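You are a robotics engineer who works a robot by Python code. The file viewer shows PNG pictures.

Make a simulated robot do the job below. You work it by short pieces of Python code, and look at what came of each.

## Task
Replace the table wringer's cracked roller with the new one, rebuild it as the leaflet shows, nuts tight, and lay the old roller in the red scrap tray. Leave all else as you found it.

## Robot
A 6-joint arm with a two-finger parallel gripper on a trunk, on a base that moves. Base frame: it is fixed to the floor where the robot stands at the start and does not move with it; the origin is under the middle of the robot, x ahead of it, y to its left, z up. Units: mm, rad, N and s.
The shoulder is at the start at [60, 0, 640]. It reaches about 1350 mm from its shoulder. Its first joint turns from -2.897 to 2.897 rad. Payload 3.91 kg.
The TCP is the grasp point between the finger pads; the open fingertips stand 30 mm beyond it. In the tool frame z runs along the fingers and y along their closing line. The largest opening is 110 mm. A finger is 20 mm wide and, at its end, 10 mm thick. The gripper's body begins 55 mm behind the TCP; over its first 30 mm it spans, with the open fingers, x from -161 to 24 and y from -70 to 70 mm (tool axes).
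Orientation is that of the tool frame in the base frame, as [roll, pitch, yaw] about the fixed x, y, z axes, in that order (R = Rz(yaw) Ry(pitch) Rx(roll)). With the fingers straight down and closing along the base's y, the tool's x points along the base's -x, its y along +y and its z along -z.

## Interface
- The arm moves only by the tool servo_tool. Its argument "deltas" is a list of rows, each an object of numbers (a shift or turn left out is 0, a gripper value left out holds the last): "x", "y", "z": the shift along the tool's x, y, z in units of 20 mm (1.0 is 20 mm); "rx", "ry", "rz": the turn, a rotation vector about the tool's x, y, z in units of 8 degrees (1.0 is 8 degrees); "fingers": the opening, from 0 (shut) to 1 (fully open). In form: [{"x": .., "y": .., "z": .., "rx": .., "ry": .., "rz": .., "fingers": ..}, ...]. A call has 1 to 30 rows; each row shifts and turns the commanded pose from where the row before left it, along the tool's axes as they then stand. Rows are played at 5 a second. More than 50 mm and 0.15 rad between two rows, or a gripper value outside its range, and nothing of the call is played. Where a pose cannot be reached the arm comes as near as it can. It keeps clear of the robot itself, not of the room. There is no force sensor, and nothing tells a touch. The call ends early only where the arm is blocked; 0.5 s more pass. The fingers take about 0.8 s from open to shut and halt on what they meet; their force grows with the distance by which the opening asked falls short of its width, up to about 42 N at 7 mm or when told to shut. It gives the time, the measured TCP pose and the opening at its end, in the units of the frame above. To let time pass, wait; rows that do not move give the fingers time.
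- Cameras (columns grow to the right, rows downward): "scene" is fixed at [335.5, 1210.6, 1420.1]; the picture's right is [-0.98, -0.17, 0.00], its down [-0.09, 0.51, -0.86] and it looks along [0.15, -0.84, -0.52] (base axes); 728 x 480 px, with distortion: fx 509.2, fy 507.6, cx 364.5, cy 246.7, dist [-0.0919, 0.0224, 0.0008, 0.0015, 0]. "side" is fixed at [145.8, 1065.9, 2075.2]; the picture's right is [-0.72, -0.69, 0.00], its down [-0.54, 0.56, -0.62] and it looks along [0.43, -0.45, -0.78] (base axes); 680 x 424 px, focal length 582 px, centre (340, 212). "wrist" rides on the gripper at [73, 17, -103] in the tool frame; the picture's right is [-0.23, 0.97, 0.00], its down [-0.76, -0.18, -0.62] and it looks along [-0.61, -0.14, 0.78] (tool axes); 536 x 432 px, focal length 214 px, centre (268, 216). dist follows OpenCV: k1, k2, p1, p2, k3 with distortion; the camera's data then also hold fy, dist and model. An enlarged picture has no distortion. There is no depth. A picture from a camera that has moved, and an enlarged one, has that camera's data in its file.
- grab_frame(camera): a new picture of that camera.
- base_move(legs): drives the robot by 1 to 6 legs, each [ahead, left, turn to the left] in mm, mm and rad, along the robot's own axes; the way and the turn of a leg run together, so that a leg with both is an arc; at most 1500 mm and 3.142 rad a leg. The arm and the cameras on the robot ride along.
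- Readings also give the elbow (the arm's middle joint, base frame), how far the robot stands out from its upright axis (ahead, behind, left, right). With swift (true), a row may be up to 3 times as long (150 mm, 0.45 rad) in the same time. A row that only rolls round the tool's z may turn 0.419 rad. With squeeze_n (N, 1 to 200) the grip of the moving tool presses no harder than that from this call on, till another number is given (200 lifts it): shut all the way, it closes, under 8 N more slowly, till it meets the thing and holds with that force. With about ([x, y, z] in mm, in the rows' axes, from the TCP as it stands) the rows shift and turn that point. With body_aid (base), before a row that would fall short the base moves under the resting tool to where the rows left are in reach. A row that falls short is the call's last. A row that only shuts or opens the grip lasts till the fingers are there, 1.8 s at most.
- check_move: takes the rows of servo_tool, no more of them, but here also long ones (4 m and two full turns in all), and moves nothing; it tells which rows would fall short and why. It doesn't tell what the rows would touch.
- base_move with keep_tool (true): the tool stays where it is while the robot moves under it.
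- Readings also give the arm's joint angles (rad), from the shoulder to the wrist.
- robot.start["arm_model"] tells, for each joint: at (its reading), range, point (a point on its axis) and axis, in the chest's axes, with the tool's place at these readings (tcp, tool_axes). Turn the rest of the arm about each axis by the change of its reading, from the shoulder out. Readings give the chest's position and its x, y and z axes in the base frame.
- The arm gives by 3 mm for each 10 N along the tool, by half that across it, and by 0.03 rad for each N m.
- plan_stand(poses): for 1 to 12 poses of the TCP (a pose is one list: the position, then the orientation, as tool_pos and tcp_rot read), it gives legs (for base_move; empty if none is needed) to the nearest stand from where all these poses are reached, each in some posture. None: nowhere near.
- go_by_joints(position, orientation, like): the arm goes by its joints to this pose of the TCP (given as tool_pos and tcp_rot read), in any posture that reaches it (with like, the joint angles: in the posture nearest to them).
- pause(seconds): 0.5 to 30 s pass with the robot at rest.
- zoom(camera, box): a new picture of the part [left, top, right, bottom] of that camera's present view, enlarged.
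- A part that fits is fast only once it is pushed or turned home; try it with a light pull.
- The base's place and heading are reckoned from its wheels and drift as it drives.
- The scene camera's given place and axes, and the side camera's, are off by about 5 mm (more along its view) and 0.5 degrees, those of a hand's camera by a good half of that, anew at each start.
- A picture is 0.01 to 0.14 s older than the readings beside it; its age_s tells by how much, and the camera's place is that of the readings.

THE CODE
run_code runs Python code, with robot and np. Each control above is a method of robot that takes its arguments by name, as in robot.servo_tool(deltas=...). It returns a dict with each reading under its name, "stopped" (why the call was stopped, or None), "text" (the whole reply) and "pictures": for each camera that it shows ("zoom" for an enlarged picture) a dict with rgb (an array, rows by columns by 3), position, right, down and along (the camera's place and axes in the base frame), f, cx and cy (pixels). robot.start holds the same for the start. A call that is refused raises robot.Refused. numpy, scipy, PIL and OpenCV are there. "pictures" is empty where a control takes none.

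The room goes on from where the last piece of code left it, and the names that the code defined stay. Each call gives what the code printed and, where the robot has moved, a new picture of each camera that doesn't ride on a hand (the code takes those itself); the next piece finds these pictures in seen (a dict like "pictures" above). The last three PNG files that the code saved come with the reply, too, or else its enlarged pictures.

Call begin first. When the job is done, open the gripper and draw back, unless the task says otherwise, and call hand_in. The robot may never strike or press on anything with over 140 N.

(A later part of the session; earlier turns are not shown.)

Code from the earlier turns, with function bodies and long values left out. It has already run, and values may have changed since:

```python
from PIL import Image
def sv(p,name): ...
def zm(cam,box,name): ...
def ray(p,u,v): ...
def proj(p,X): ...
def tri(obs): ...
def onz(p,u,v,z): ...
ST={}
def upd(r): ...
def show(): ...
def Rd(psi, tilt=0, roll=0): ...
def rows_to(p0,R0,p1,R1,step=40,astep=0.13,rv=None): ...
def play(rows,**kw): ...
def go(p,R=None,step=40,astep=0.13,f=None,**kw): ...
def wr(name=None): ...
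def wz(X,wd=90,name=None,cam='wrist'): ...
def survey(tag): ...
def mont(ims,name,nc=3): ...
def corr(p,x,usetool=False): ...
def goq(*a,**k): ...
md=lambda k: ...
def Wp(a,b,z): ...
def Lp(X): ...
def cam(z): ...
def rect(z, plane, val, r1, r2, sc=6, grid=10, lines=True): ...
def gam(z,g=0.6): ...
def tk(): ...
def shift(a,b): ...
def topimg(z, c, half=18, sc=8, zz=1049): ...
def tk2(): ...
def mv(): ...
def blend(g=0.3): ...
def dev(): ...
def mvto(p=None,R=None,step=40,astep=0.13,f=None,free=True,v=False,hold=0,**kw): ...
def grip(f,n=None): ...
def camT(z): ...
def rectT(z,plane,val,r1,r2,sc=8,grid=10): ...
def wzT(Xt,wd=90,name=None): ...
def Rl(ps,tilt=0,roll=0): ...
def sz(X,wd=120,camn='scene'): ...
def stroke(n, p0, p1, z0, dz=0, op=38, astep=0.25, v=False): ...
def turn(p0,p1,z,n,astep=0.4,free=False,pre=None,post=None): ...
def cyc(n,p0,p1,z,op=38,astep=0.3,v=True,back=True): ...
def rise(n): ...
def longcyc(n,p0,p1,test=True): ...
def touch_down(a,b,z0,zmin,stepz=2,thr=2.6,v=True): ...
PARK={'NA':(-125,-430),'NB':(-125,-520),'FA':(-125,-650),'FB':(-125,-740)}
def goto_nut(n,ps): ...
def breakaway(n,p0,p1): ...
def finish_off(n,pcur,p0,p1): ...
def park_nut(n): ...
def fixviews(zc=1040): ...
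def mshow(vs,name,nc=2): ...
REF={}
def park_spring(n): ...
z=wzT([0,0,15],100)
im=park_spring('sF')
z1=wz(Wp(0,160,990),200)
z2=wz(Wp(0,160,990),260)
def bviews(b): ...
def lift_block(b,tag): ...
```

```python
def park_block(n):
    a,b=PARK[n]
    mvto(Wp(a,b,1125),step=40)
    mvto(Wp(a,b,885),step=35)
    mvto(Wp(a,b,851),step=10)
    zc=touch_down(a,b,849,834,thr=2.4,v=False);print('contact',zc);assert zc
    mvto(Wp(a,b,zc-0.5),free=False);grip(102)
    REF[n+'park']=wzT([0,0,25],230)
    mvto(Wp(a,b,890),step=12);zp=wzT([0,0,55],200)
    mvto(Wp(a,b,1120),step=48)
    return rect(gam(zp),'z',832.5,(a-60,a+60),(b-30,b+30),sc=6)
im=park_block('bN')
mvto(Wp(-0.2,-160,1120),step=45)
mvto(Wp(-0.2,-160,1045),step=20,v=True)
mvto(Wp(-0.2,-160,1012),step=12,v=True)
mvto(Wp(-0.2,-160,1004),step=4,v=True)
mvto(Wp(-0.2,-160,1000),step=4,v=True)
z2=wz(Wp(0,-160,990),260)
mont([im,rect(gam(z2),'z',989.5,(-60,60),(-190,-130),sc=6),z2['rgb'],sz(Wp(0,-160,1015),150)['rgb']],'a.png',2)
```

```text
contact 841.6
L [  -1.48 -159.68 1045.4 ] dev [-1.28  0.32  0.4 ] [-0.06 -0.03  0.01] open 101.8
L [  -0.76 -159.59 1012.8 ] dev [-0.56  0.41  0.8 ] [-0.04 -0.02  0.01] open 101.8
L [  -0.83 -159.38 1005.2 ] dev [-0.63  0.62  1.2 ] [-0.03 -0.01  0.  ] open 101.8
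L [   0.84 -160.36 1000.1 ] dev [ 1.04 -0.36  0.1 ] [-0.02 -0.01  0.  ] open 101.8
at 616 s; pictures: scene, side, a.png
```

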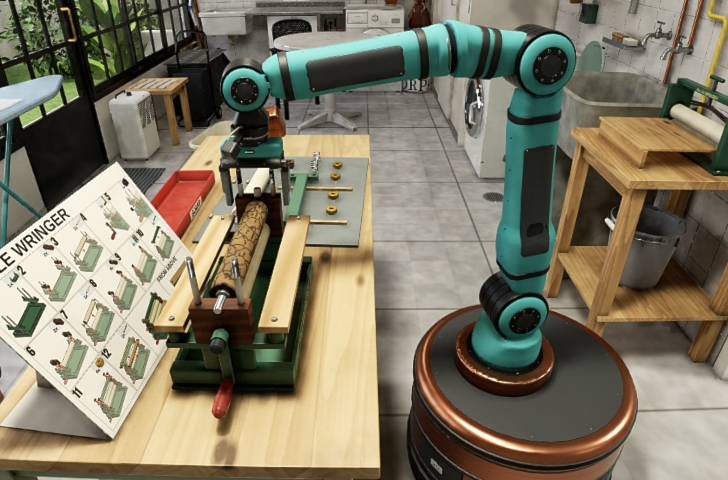

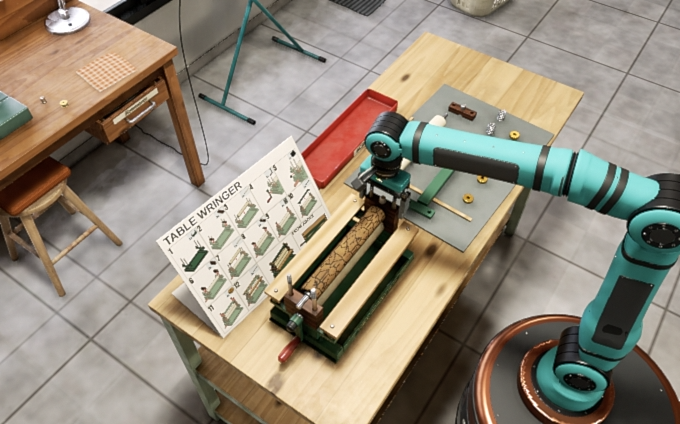

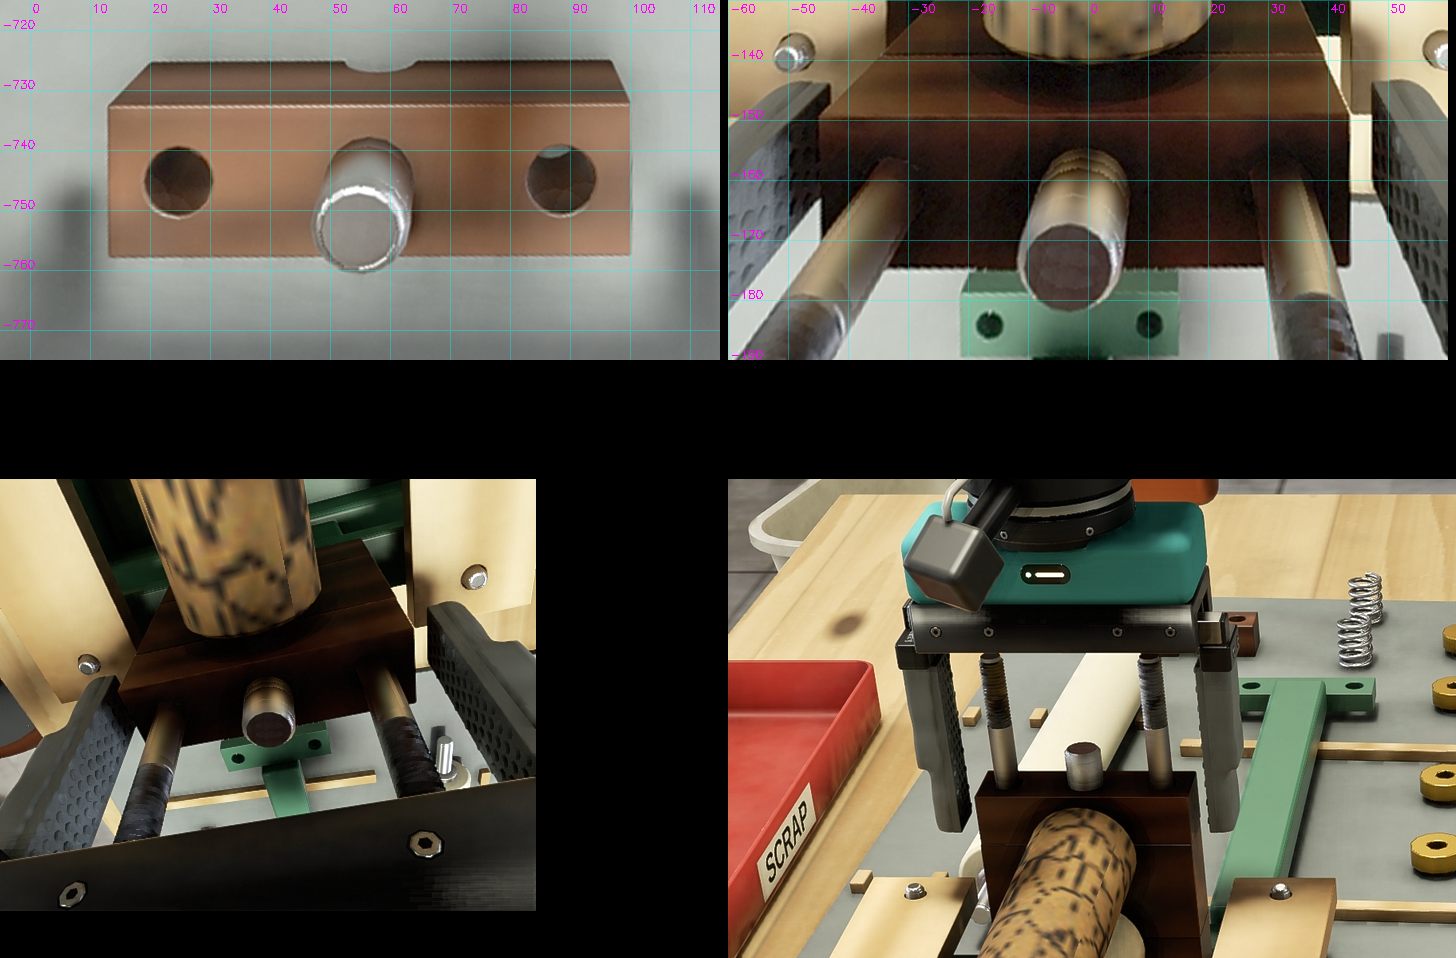

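```python
def mshow(vs,name,nc=2): 
    mont([v['rgb'] for v in vs],name,nc)
    im=Image.open(name)
    if im.width>1700: im.resize((1700,int(im.height*1700/im.width)),Image.LANCZOS).save(name)
mvto(Wp(-0.2,-160.5,1000),v=True)
lift_block(-160.3,'bF')
im=park_block('bF');mont([im],'b.png',1)
```

```text
L [   0.05 -160.23  999.2 ] dev [ 0.25  0.27 -0.8 ] [-0.02 -0.01  0.  ] open 101.8
86.6 (array([ 0.67,  0.11, -0.66]), array([-0.13, -0.  ,  0.  ]))
L [  -0.17 -161.61 1002.9 ] dev [ 0.03 -1.31 -1.1 ] [-0.07  0.11  0.06] open 86.6
L [   0.33 -160.38 1007.5 ] dev [ 0.53 -0.08 -2.5 ] [-0.07  0.11  0.06] open 86.6
L [  -0.92 -159.97 1021.  ] dev [-0.72  0.33 -1.  ] [-0.07  0.11  0.06] open 86.6
L [   0.14 -161.56 1038.3 ] dev [ 0.34 -1.26 -1.7 ] [-0.07  0.11  0.06] open 86.6
L [   0.19 -161.88 1059.4 ] dev [ 0.39 -1.58 -0.6 ] [-0.07  0.17  0.06] open 86.6
L [  -0.65 -161.44 1072.  ] dev [-0.45 -1.14 -2.  ] [-0.07  0.11  0.06] open 86.6
L [   0.58 -161.94 1084.3 ] dev [ 0.78 -1.64 -1.7 ] [0.05 0.11 0.06] open 86.6
L [  -0.95 -160.78 1123.5 ] dev [-0.75 -0.48 -1.5 ] [-0.07  0.11  0.06] open 86.6
contact 840.7
at 640 s; pictures: scene, side, a.png, b.png
```

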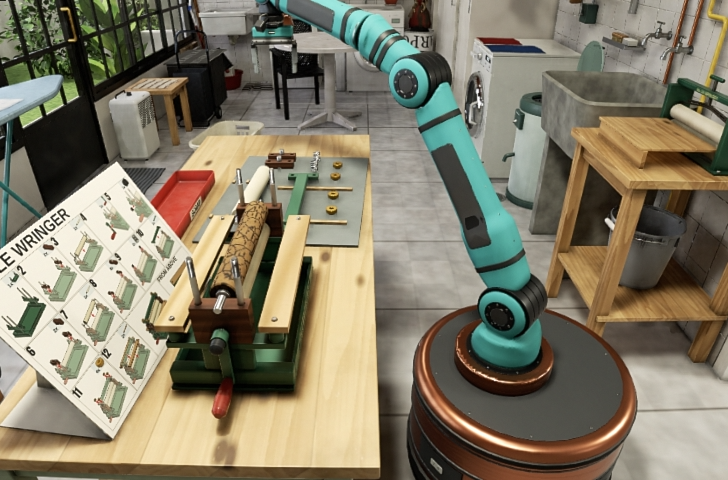

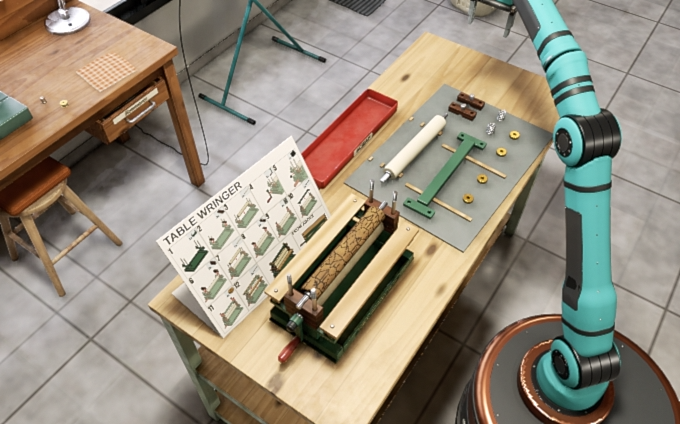

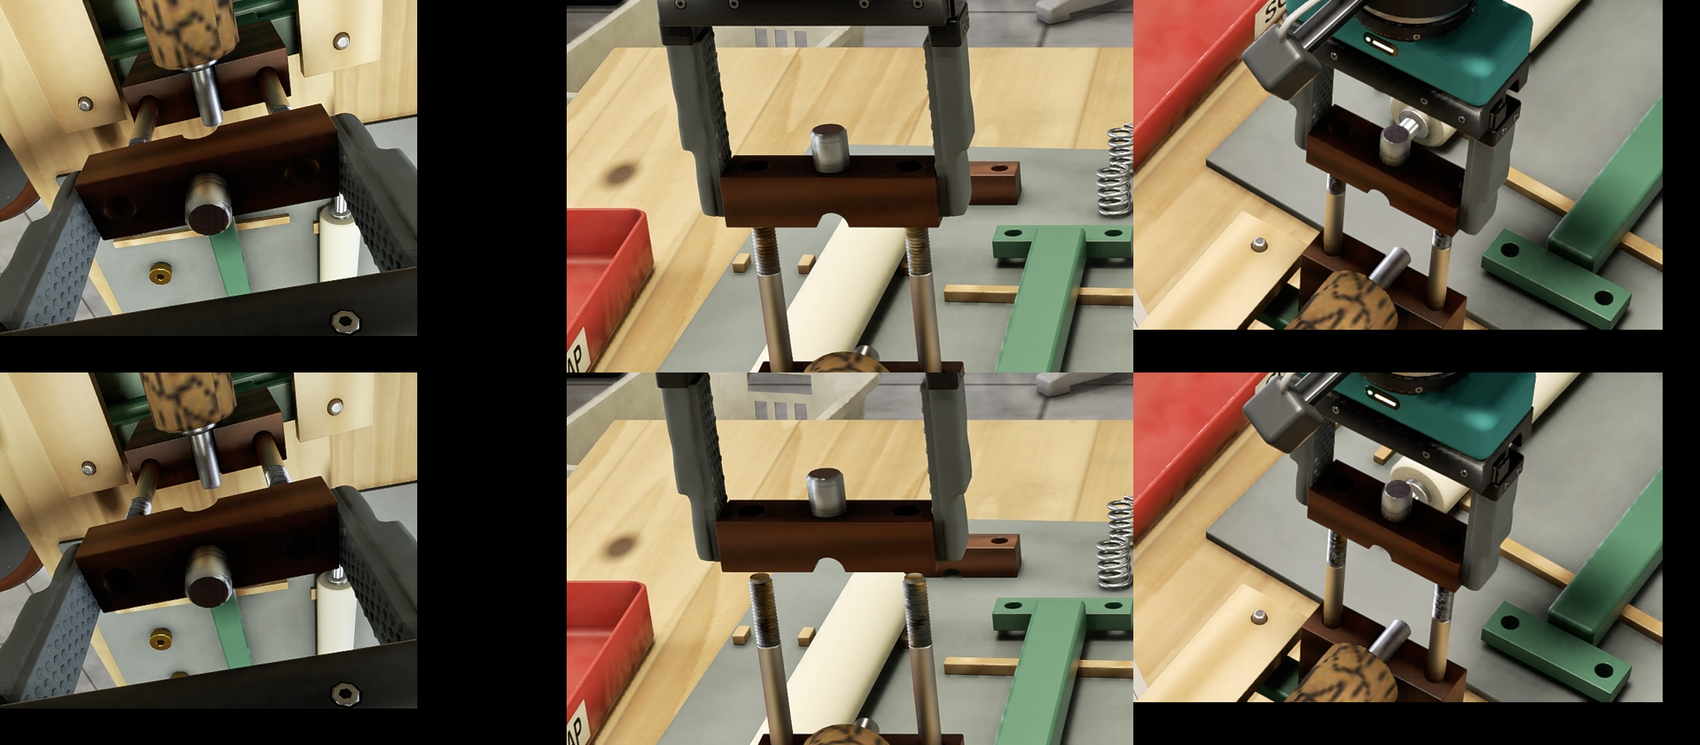

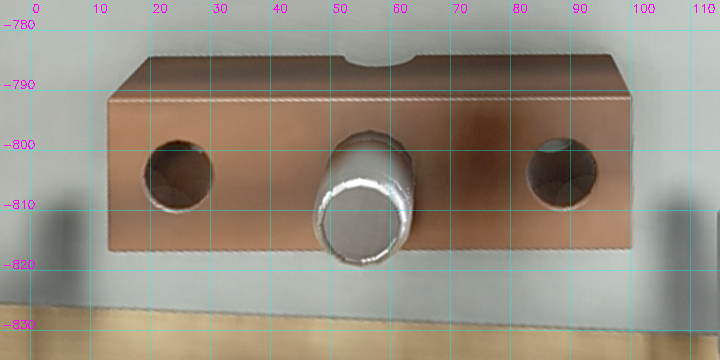

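```python
rv=[]
mvto(Wp(120,-720,960),f=110,step=40);mvto(Wp(120,-720,930),v=True);rv.append(wz(Wp(120,-660,830),260))
mvto(Wp(130,-430,930),step=40);mvto(Wp(130,-430,930),v=True);rv.append(wz(Wp(130,-375,830),260))
mvto(Wp(100,-400,1110),step=45)
mvto(Wp(0,-220,1100),step=45);mvto(Wp(0,-220,1100),v=True);rv.append(wz(Wp(0,-150,968),140))
mvto(Wp(0,80,1100),step=45);mvto(Wp(0,80,1100),v=True);rv.append(wz(Wp(0,150,968),140))
mont([rect(rv[0],'z',832,(50,200),(-715,-605),sc=5),rect(rv[1],'z',832,(60,210),(-435,-325),sc=5),rect(gam(rv[2]),'z',967.5,(-62,62),(-195,-110),sc=6),rect(gam(rv[3]),'z',967.5,(-62,62),(110,195),sc=6)],'a.png',2)
```

```text
L [ 120.08 -719.63  930.6 ] dev [0.08 0.37 0.6 ] [ 0.07 -0.05  0.02] open 109.9
L [ 132.22 -432.96  929.6 ] dev [ 2.22 -2.96 -0.4 ] [-0.    0.05  0.01] open 109.9
L [  -0.42 -218.61 1100.6 ] dev [-0.42  1.39  0.6 ] [0.06 0.02 0.01] open 109.9
L [  -0.94   79.33 1099.1 ] dev [-0.94 -0.67 -0.9 ] [0.08 0.09 0.  ] open 109.9
at 652 s; pictures: scene, side, a.png
```

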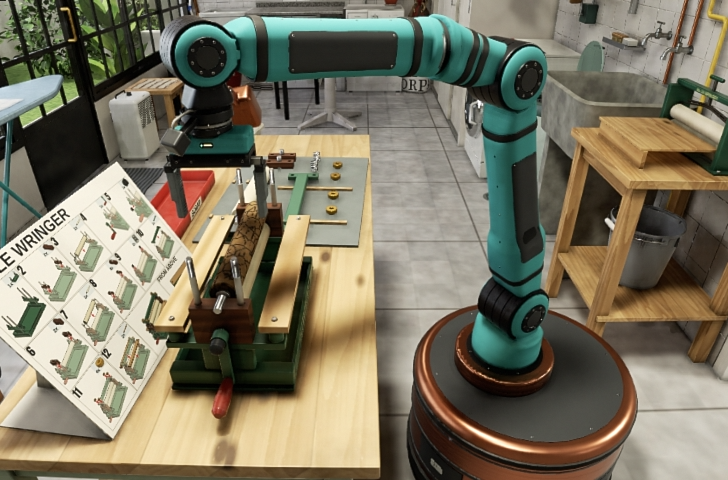

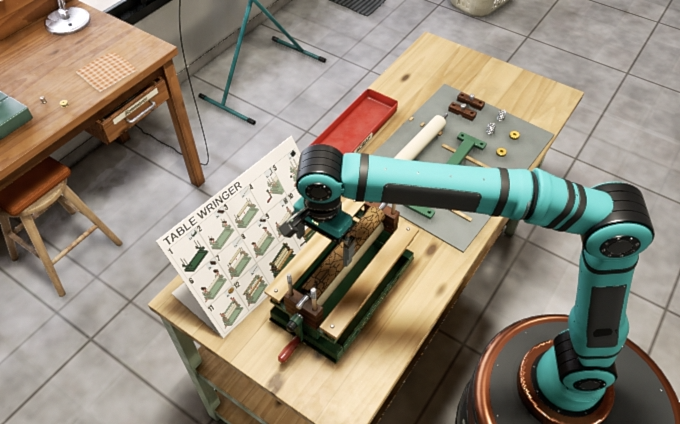

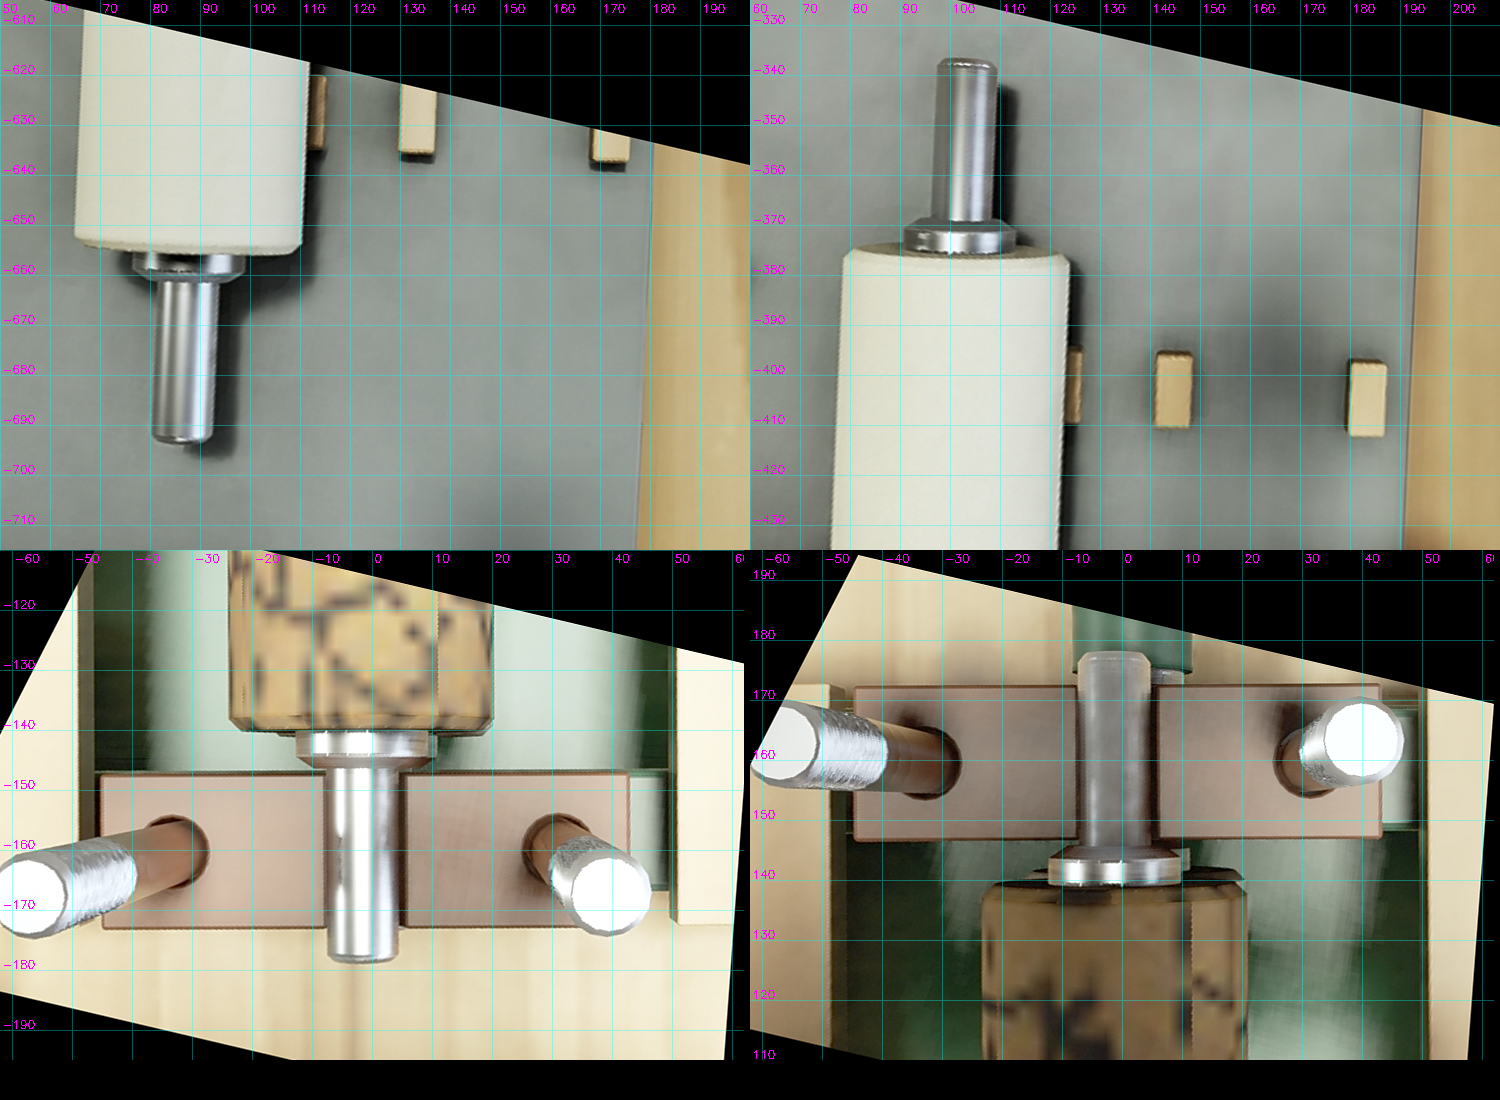

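```python
def tcpf(X,R,tz): return np.asarray(X)-R[:,2]*tz
RR=Rl(-90,-15)
mvto(tcpf(Wp(-0.5,0,1080),RR,13),RR,f=58,v=True)
mvto(tcpf(Wp(-0.5,0,1010),RR,13),step=20,v=True)
mvto(tcpf(Wp(-0.5,0,985),RR,13),step=12,v=True)
mvto(tcpf(Wp(-0.5,0,967.5),RR,13),step=8,v=True)
mvto(tcpf(Wp(-0.5,0,967.5),RR,13),v=True)
mont([wr()['rgb'],sz(Wp(0,-60,1030),200,'side')['rgb']],'a.png',2)
```

```text
L [  -1.88    4.31 1092.6 ] dev [-1.38  0.94  0.04] [ 0.05  0.2  -0.05] open 57.8
L [   0.06    4.4  1022.3 ] dev [ 0.56  1.03 -0.26] [-0.14  0.08 -0.02] open 57.8
L [ -0.66   3.1  997.9 ] dev [-0.16 -0.27  0.34] [-0.1   0.06 -0.01] open 57.8
L [ -0.98   4.26 978.8 ] dev [-0.48  0.9  -1.26] [-0.07 -0.01  0.01] open 57.8
L [ -0.77   2.41 979.3 ] dev [-0.27 -0.96 -0.76] [-0.05  0.05 -0.01] open 57.8
at 657 s; pictures: scene, side, a.png
```

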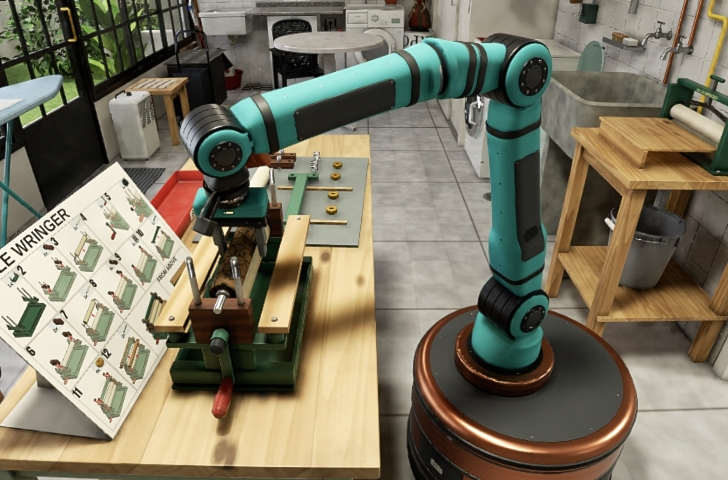

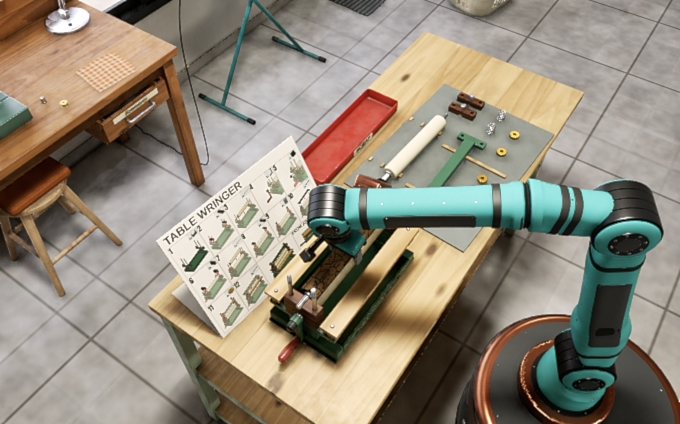

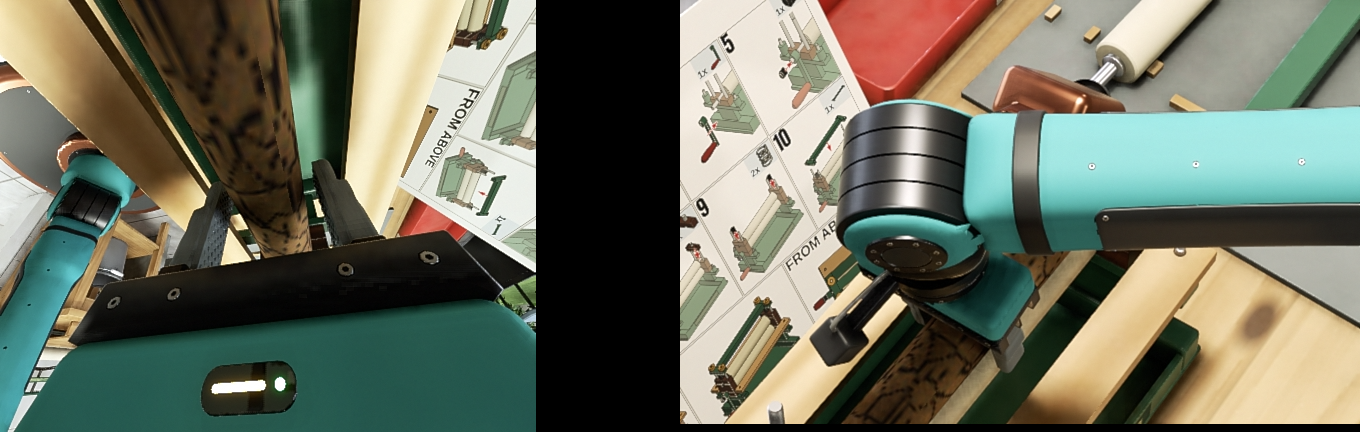

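```python
print(grip(0,200),dev())
REF['rol0']=fixviews(985);REF['rol0w']=wr()
for z in (972,978,986):
    mvto(tcpf(Wp(-0.5,0,z),RR,13),step=4,free=False,v=True)
REF['rol18']=fixviews(985)
mvto(tcpf(Wp(-0.5,0,1030),RR,13),step=10,v=True)
mvto(tcpf(Wp(-0.5,0,1105),RR,13),step=15,v=True)
mshow([REF['rol0'][0],REF['rol18'][0],REF['rol0'][2],REF['rol18'][2]],'a.png')
```

```text
43.3 (array([-0.03, -0.9 , -0.23]), array([-0.03,  0.03, -0.01]))
L [  0.23   2.95 981.9 ] dev [ 0.73 -0.41 -2.66] [-0.03 -0.02  0.01] open 43.3
L [ -0.98   1.12 990.  ] dev [-0.48 -2.24 -0.56] [-0.03 -0.02  0.01] open 43.3
L [ -0.22   2.72 998.  ] dev [ 0.28 -0.64 -0.56] [-0.03 -0.02  0.01] open 43.3
L [  -1.75    3.27 1041.1 ] dev [-1.25 -0.09 -1.46] [-0.03 -0.02  0.01] open 43.3
L [   0.27    1.32 1116.6 ] dev [ 0.77 -2.04 -0.96] [-0.02 -0.02  0.01] open 43.3
at 664 s; pictures: scene, side, a.png
```

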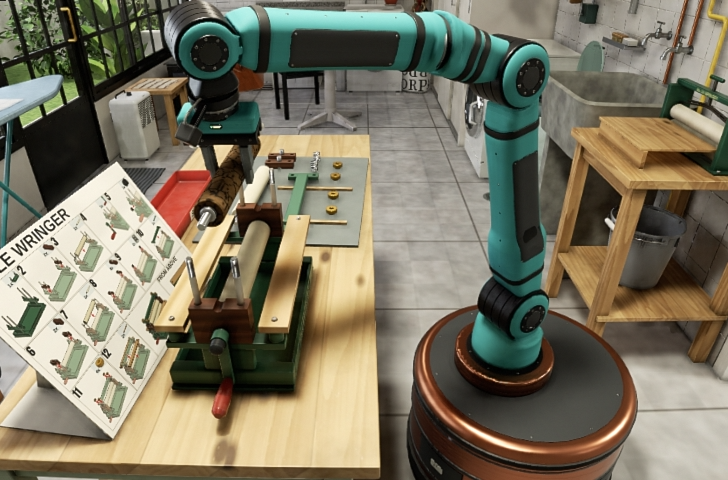

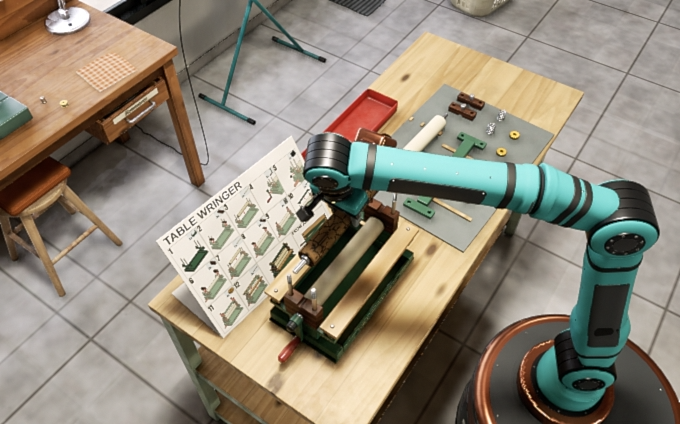

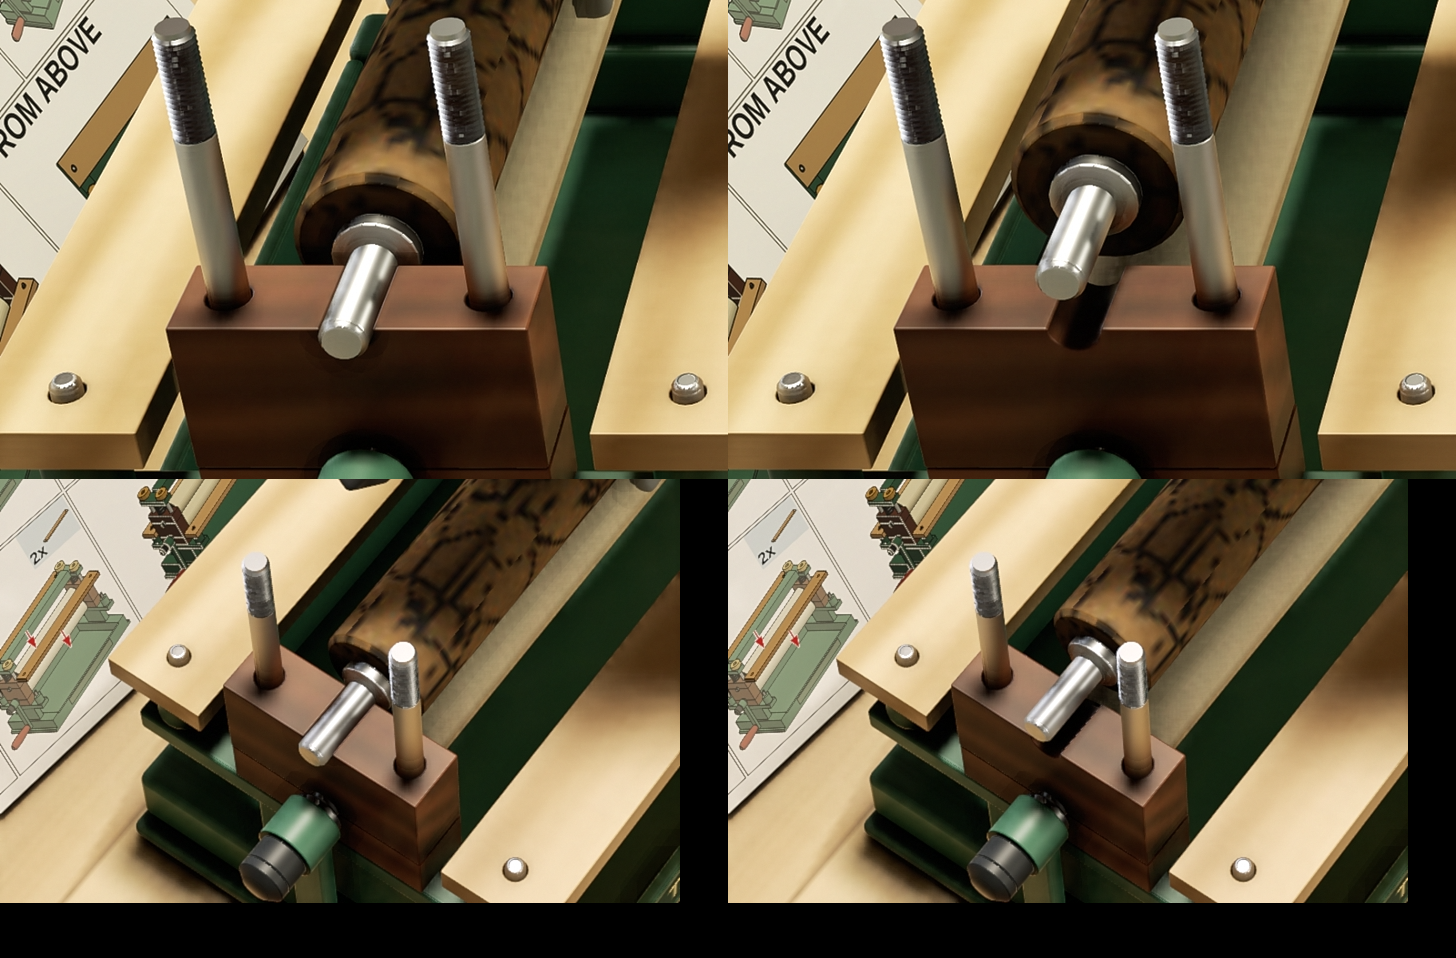

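```python
RC=Rl(-92.8,-15)
def touch_down2(X0,R,tz,zmin,thr=2.6,stepz=2,v=True):
    X=np.array(X0,float)
    while X[2]>zmin:
        X[2]-=stepz
        d=mvto(tcpf(X,R,tz),R,free=False)
        if v: print('z',X[2],'dev',d[0],d[1])
        if d[0][2]>thr:
            z1=ST['p'][2];X[2]-=1
            d=mvto(tcpf(X,R,tz),R,free=False)
            if d[0][2]>thr+0.6 and abs(ST['p'][2]-z1)<0.45: return X[2]+d[0][2]
    return None
mvto(tcpf(Wp(60,-300,1105),RR,13),step=25)
mvto(tcpf(Wp(160,-518,1080),RC,13),RC,step=25,v=True)
mvto(tcpf(Wp(160,-518,900),RC,13),step=25,v=True)
mvto(tcpf(Wp(160,-518,860),RC,13),step=10,v=True)
mvto(tcpf(Wp(160,-518,844),RC,13),step=6,v=True)
mont([wr()['rgb'],sz(Wp(130,-500,840),200,'side')['rgb']],'a.png',2)
```

```text
L [ 161.41 -514.5  1091.9 ] dev [ 1.25  0.14 -0.66] [ 0.27 -0.05  0.12] open 43.3
L [ 160.59 -513.35  913.2 ] dev [0.42 1.28 0.64] [ 0.31 -0.04  0.09] open 43.3
L [ 160.07 -512.16  872.6 ] dev [-0.09  2.48  0.04] [ 0.21 -0.03  0.06] open 43.3
L [ 161.01 -516.36  854.6 ] dev [ 0.85 -1.72 -1.96] [0.16 0.1  0.01] open 43.3
at 675 s; pictures: scene, side, a.png
```

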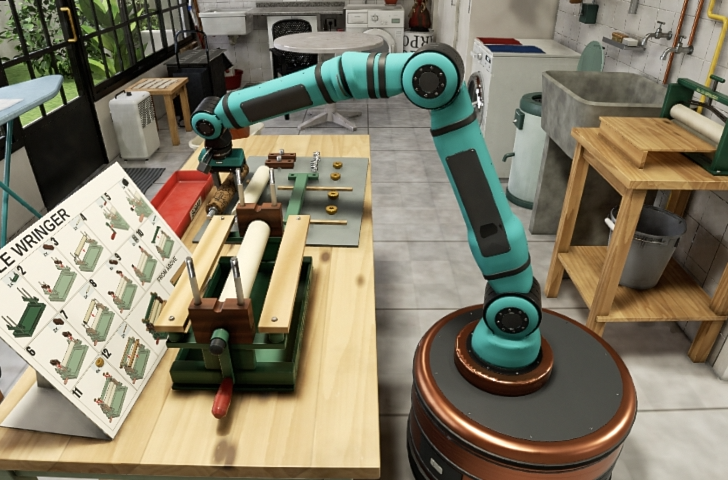

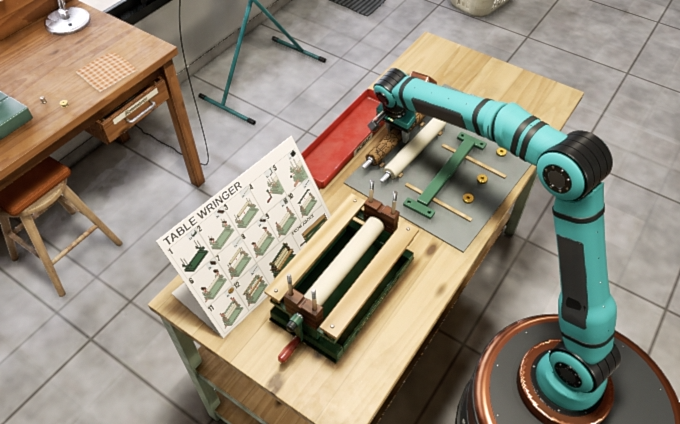

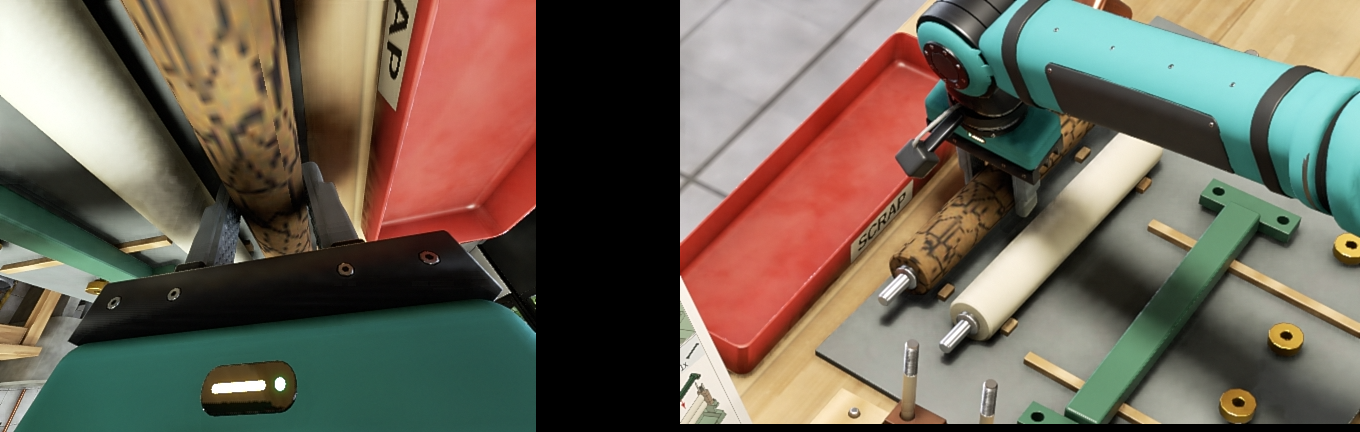

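```python
zc=touch_down2(Wp(160,-518,840),RC,13,820);print(zc);assert zc
mvto(tcpf(Wp(160,-518,zc-0.5),RC,13),free=False);grip(53)
mvto(tcpf(Wp(160,-518,900),RC,13),step=12,v=True)
RN=Rl(-92.73,-15);NR=(94.8,-515.1)
mvto(tcpf(Wp(*NR,900),RN,13),RN,step=20,v=True)
mvto(tcpf(Wp(*NR,870),RN,13),step=15,v=True)
zz=wzT([0,0,50],200)
mvto(tcpf(Wp(*NR,845),RN,13),step=10,v=True)
mvto(tcpf(Wp(*NR,832),RN,13),step=6,v=True)
mvto(tcpf(Wp(*NR,832),RN,13),v=True)
mont([wr()['rgb'],sz(Wp(130,-500,840),200,'side')['rgb'],rect(zz,'z',832,(50,200),(-570,-470),sc=4)],'a.png',2)
```

```text
z 838.0 dev [ 0.63  0.04 -0.96] [-0.12  0.09  0.15]
z 836.0 dev [ 0.7  -1.39 -0.06] [-0.12  0.09  0.15]
z 834.0 dev [ 0.08  0.43 -0.46] [-0.12  0.09  0.15]
z 832.0 dev [-0.34 -0.31  0.44] [-0.12  0.09  0.15]
z 830.0 dev [-1.08 -0.5   0.54] [-0.24  0.1   0.15]
z 828.0 dev [-0.87 -0.43  2.54] [-0.24  0.1   0.15]
z 826.0 dev [-0.87 -0.43  4.54] [-0.24  0.1   0.15]
830.5429642582421
L [ 158.38 -513.2   911.  ] dev [-1.78  1.44 -1.56] [-0.12  0.09  0.15] open 53.2
L [  95.02 -512.22  912.5 ] dev [ 0.06 -0.48 -0.06] [-0.24 -0.02  0.11] open 53.2
L [  94.28 -513.02  882.8 ] dev [-0.68 -1.28  0.24] [-0.16  0.11  0.04] open 53.2
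L [  95.   -511.11  856.  ] dev [ 0.04  0.63 -1.56] [-0.11  0.07  0.03] open 53.2
L [  96.18 -511.3   845.6 ] dev [1.22 0.44 1.04] [0.03 0.05 0.02] open 53.2
L [  96.27 -511.41  845.5 ] dev [1.31 0.33 0.94] [0.02 0.03 0.02] open 53.2
at 687 s; pictures: scene, side, a.png
```

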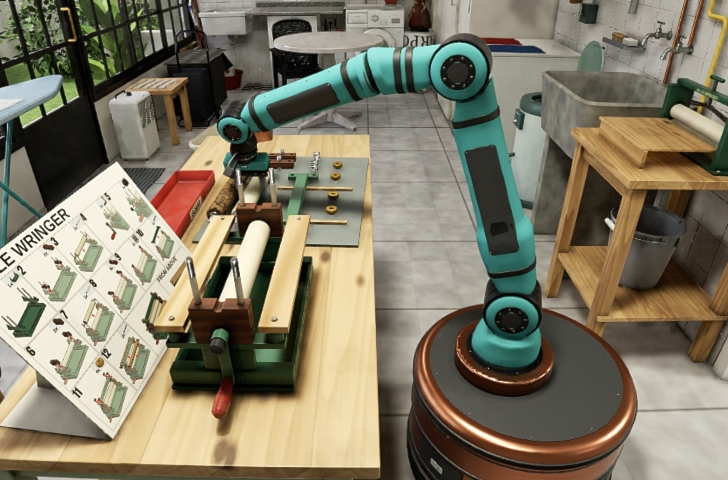

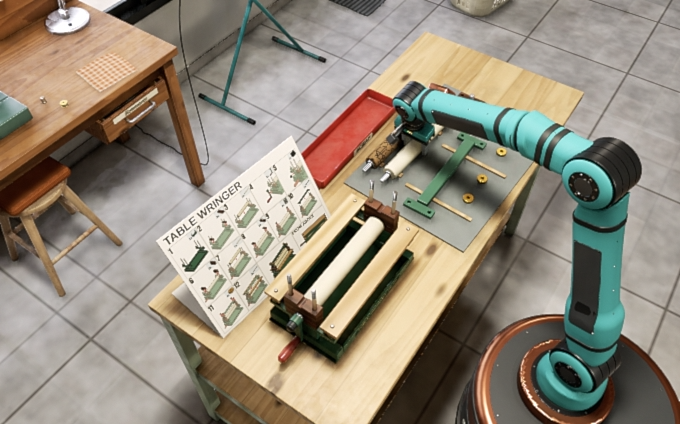

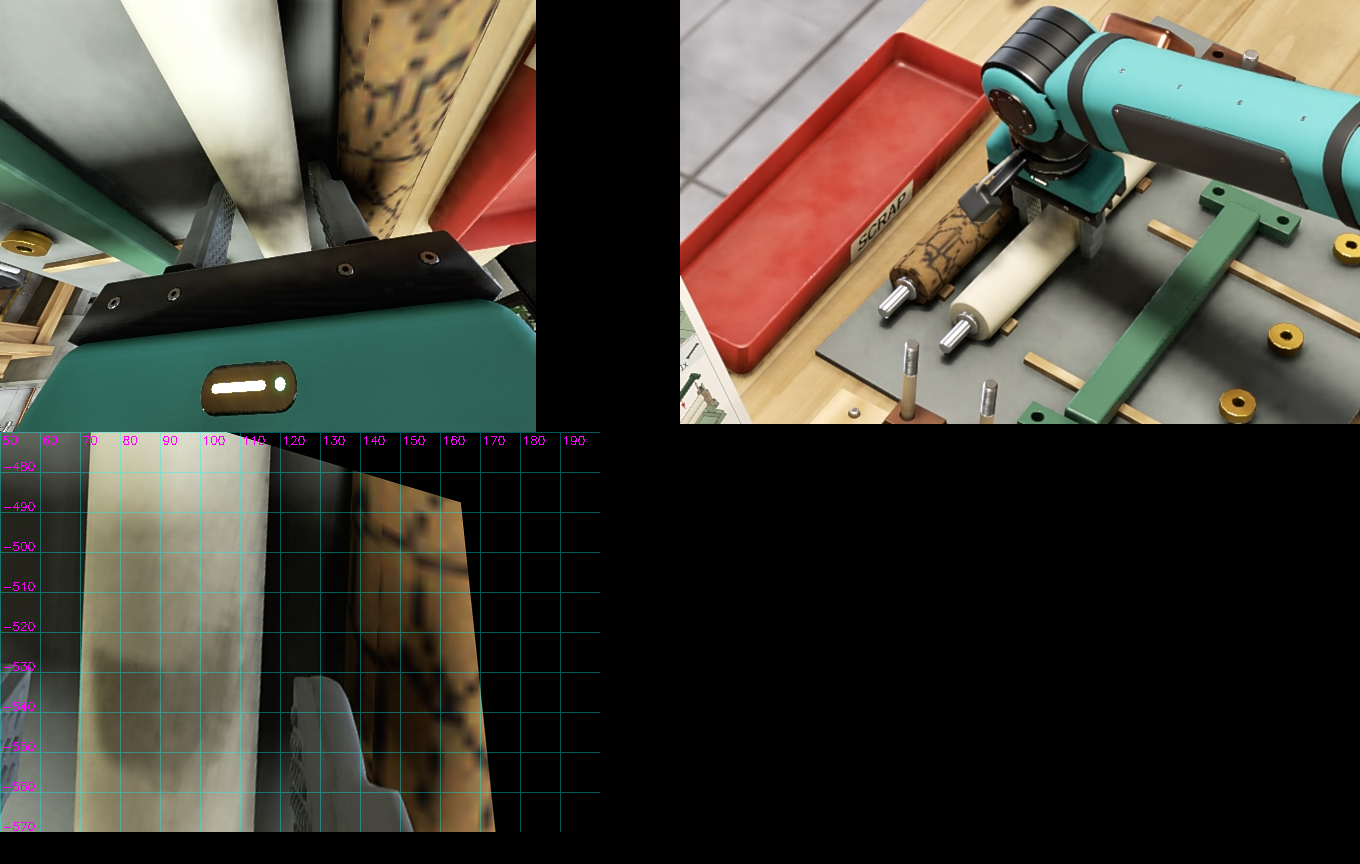

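```python
NR=(94.3,-515.1)
mvto(tcpf(Wp(*NR,831),RN,13),v=True)
print(grip(0,200),dev())
mvto(tcpf(Wp(*NR,845),RN,13),step=5,free=False,v=True)
mvto(tcpf(Wp(*NR,900),RN,13),step=15,v=True)
mvto(tcpf(Wp(60,-480,1105),RN,13),step=25)
mvto(tcpf(Wp(-0.5,0,1105),RR,13),RR,step=25,v=True)
mvto(tcpf(Wp(-0.5,0,1075),RR,13),step=15,v=True)
mshow(fixviews(1050),'b.png')
```

```text
L [  93.85 -511.93  844.  ] dev [-0.61 -0.19  0.44] [0.02 0.02 0.01] open 53.2
43.5 (array([-0.51, -0.02,  0.11]), array([-0.  , -0.27,  0.08]))
L [  94.84 -512.09  857.3 ] dev [ 0.38 -0.35 -0.26] [-0.   -0.27  0.2 ] open 43.5
L [  94.62 -511.55  911.5 ] dev [ 0.16  0.19 -1.06] [-0.   -0.27  0.08] open 43.5
L [   0.34    3.64 1117.8 ] dev [0.84 0.28 0.24] [ 0.05 -0.2  -0.23] open 43.5
L [  -0.24    3.84 1087.3 ] dev [ 0.26  0.47 -0.26] [ 0.03 -0.14 -0.16] open 43.5
at 699 s; pictures: scene, side, b.png
```

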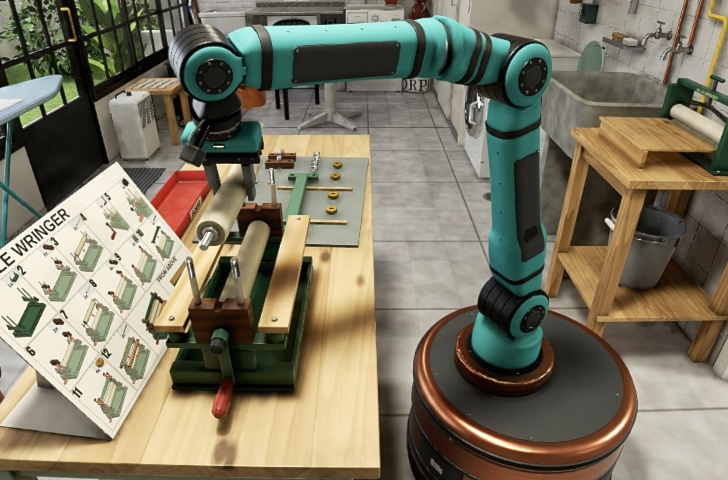

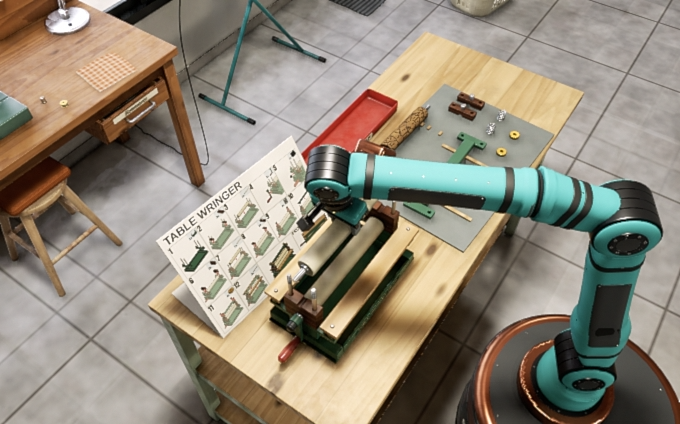

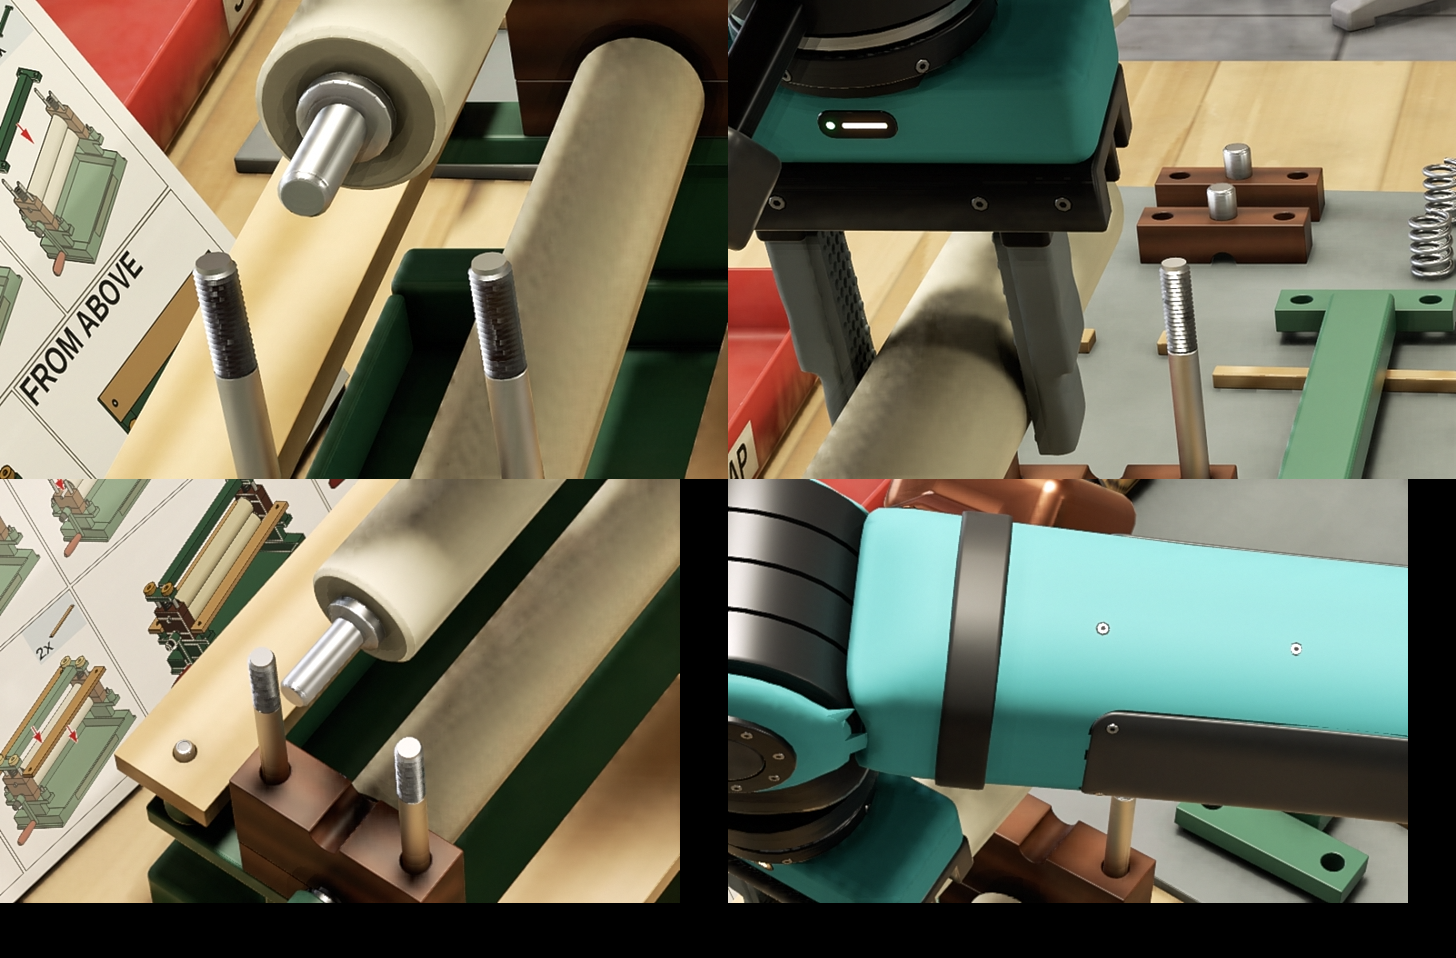

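```python
mvto(tcpf(Wp(-0.5,0,1020),RR,13),step=12,v=True)
mvto(tcpf(Wp(-0.5,0,996),RR,13),step=8,v=True)
v=fixviews(985)
mshow([v[0],v[2],REF['rol0'][0],REF['rol0'][2]],'a.png')
def tipL(vs,k1,k2): 
    X,e=tri([(vs[0],*k1),(vs[2],*k2)]);return Lp(X),e
print(tipL(REF['rol0'],(343,343),(314,275)),tipL(REF['rol18'],(330,282),(309,251)))
print(tipL(REF['rol0'],(175,29),(256,82)),tipL(REF['rol0'],(449,29),(403,172)))
```

```text
L [   0.06    3.79 1033.1 ] dev [0.56 0.43 0.54] [ 0.02 -0.1  -0.11] open 43.5
L [  -0.05    1.88 1009.3 ] dev [ 0.45 -1.48  0.74] [ 0.02 -0.07 -0.08] open 43.5
(array([  3.52, 177.67, 964.67]), [2.42, 2.42]) (array([  3.34, 179.03, 984.17]), [2.38, 2.38])
(array([  35.29,  161.51, 1044.29]), [2.02, 2.02]) (array([ -28.6 ,  161.56, 1044.76]), [1.91, 1.91])
at 702 s; pictures: scene, side, a.png
```

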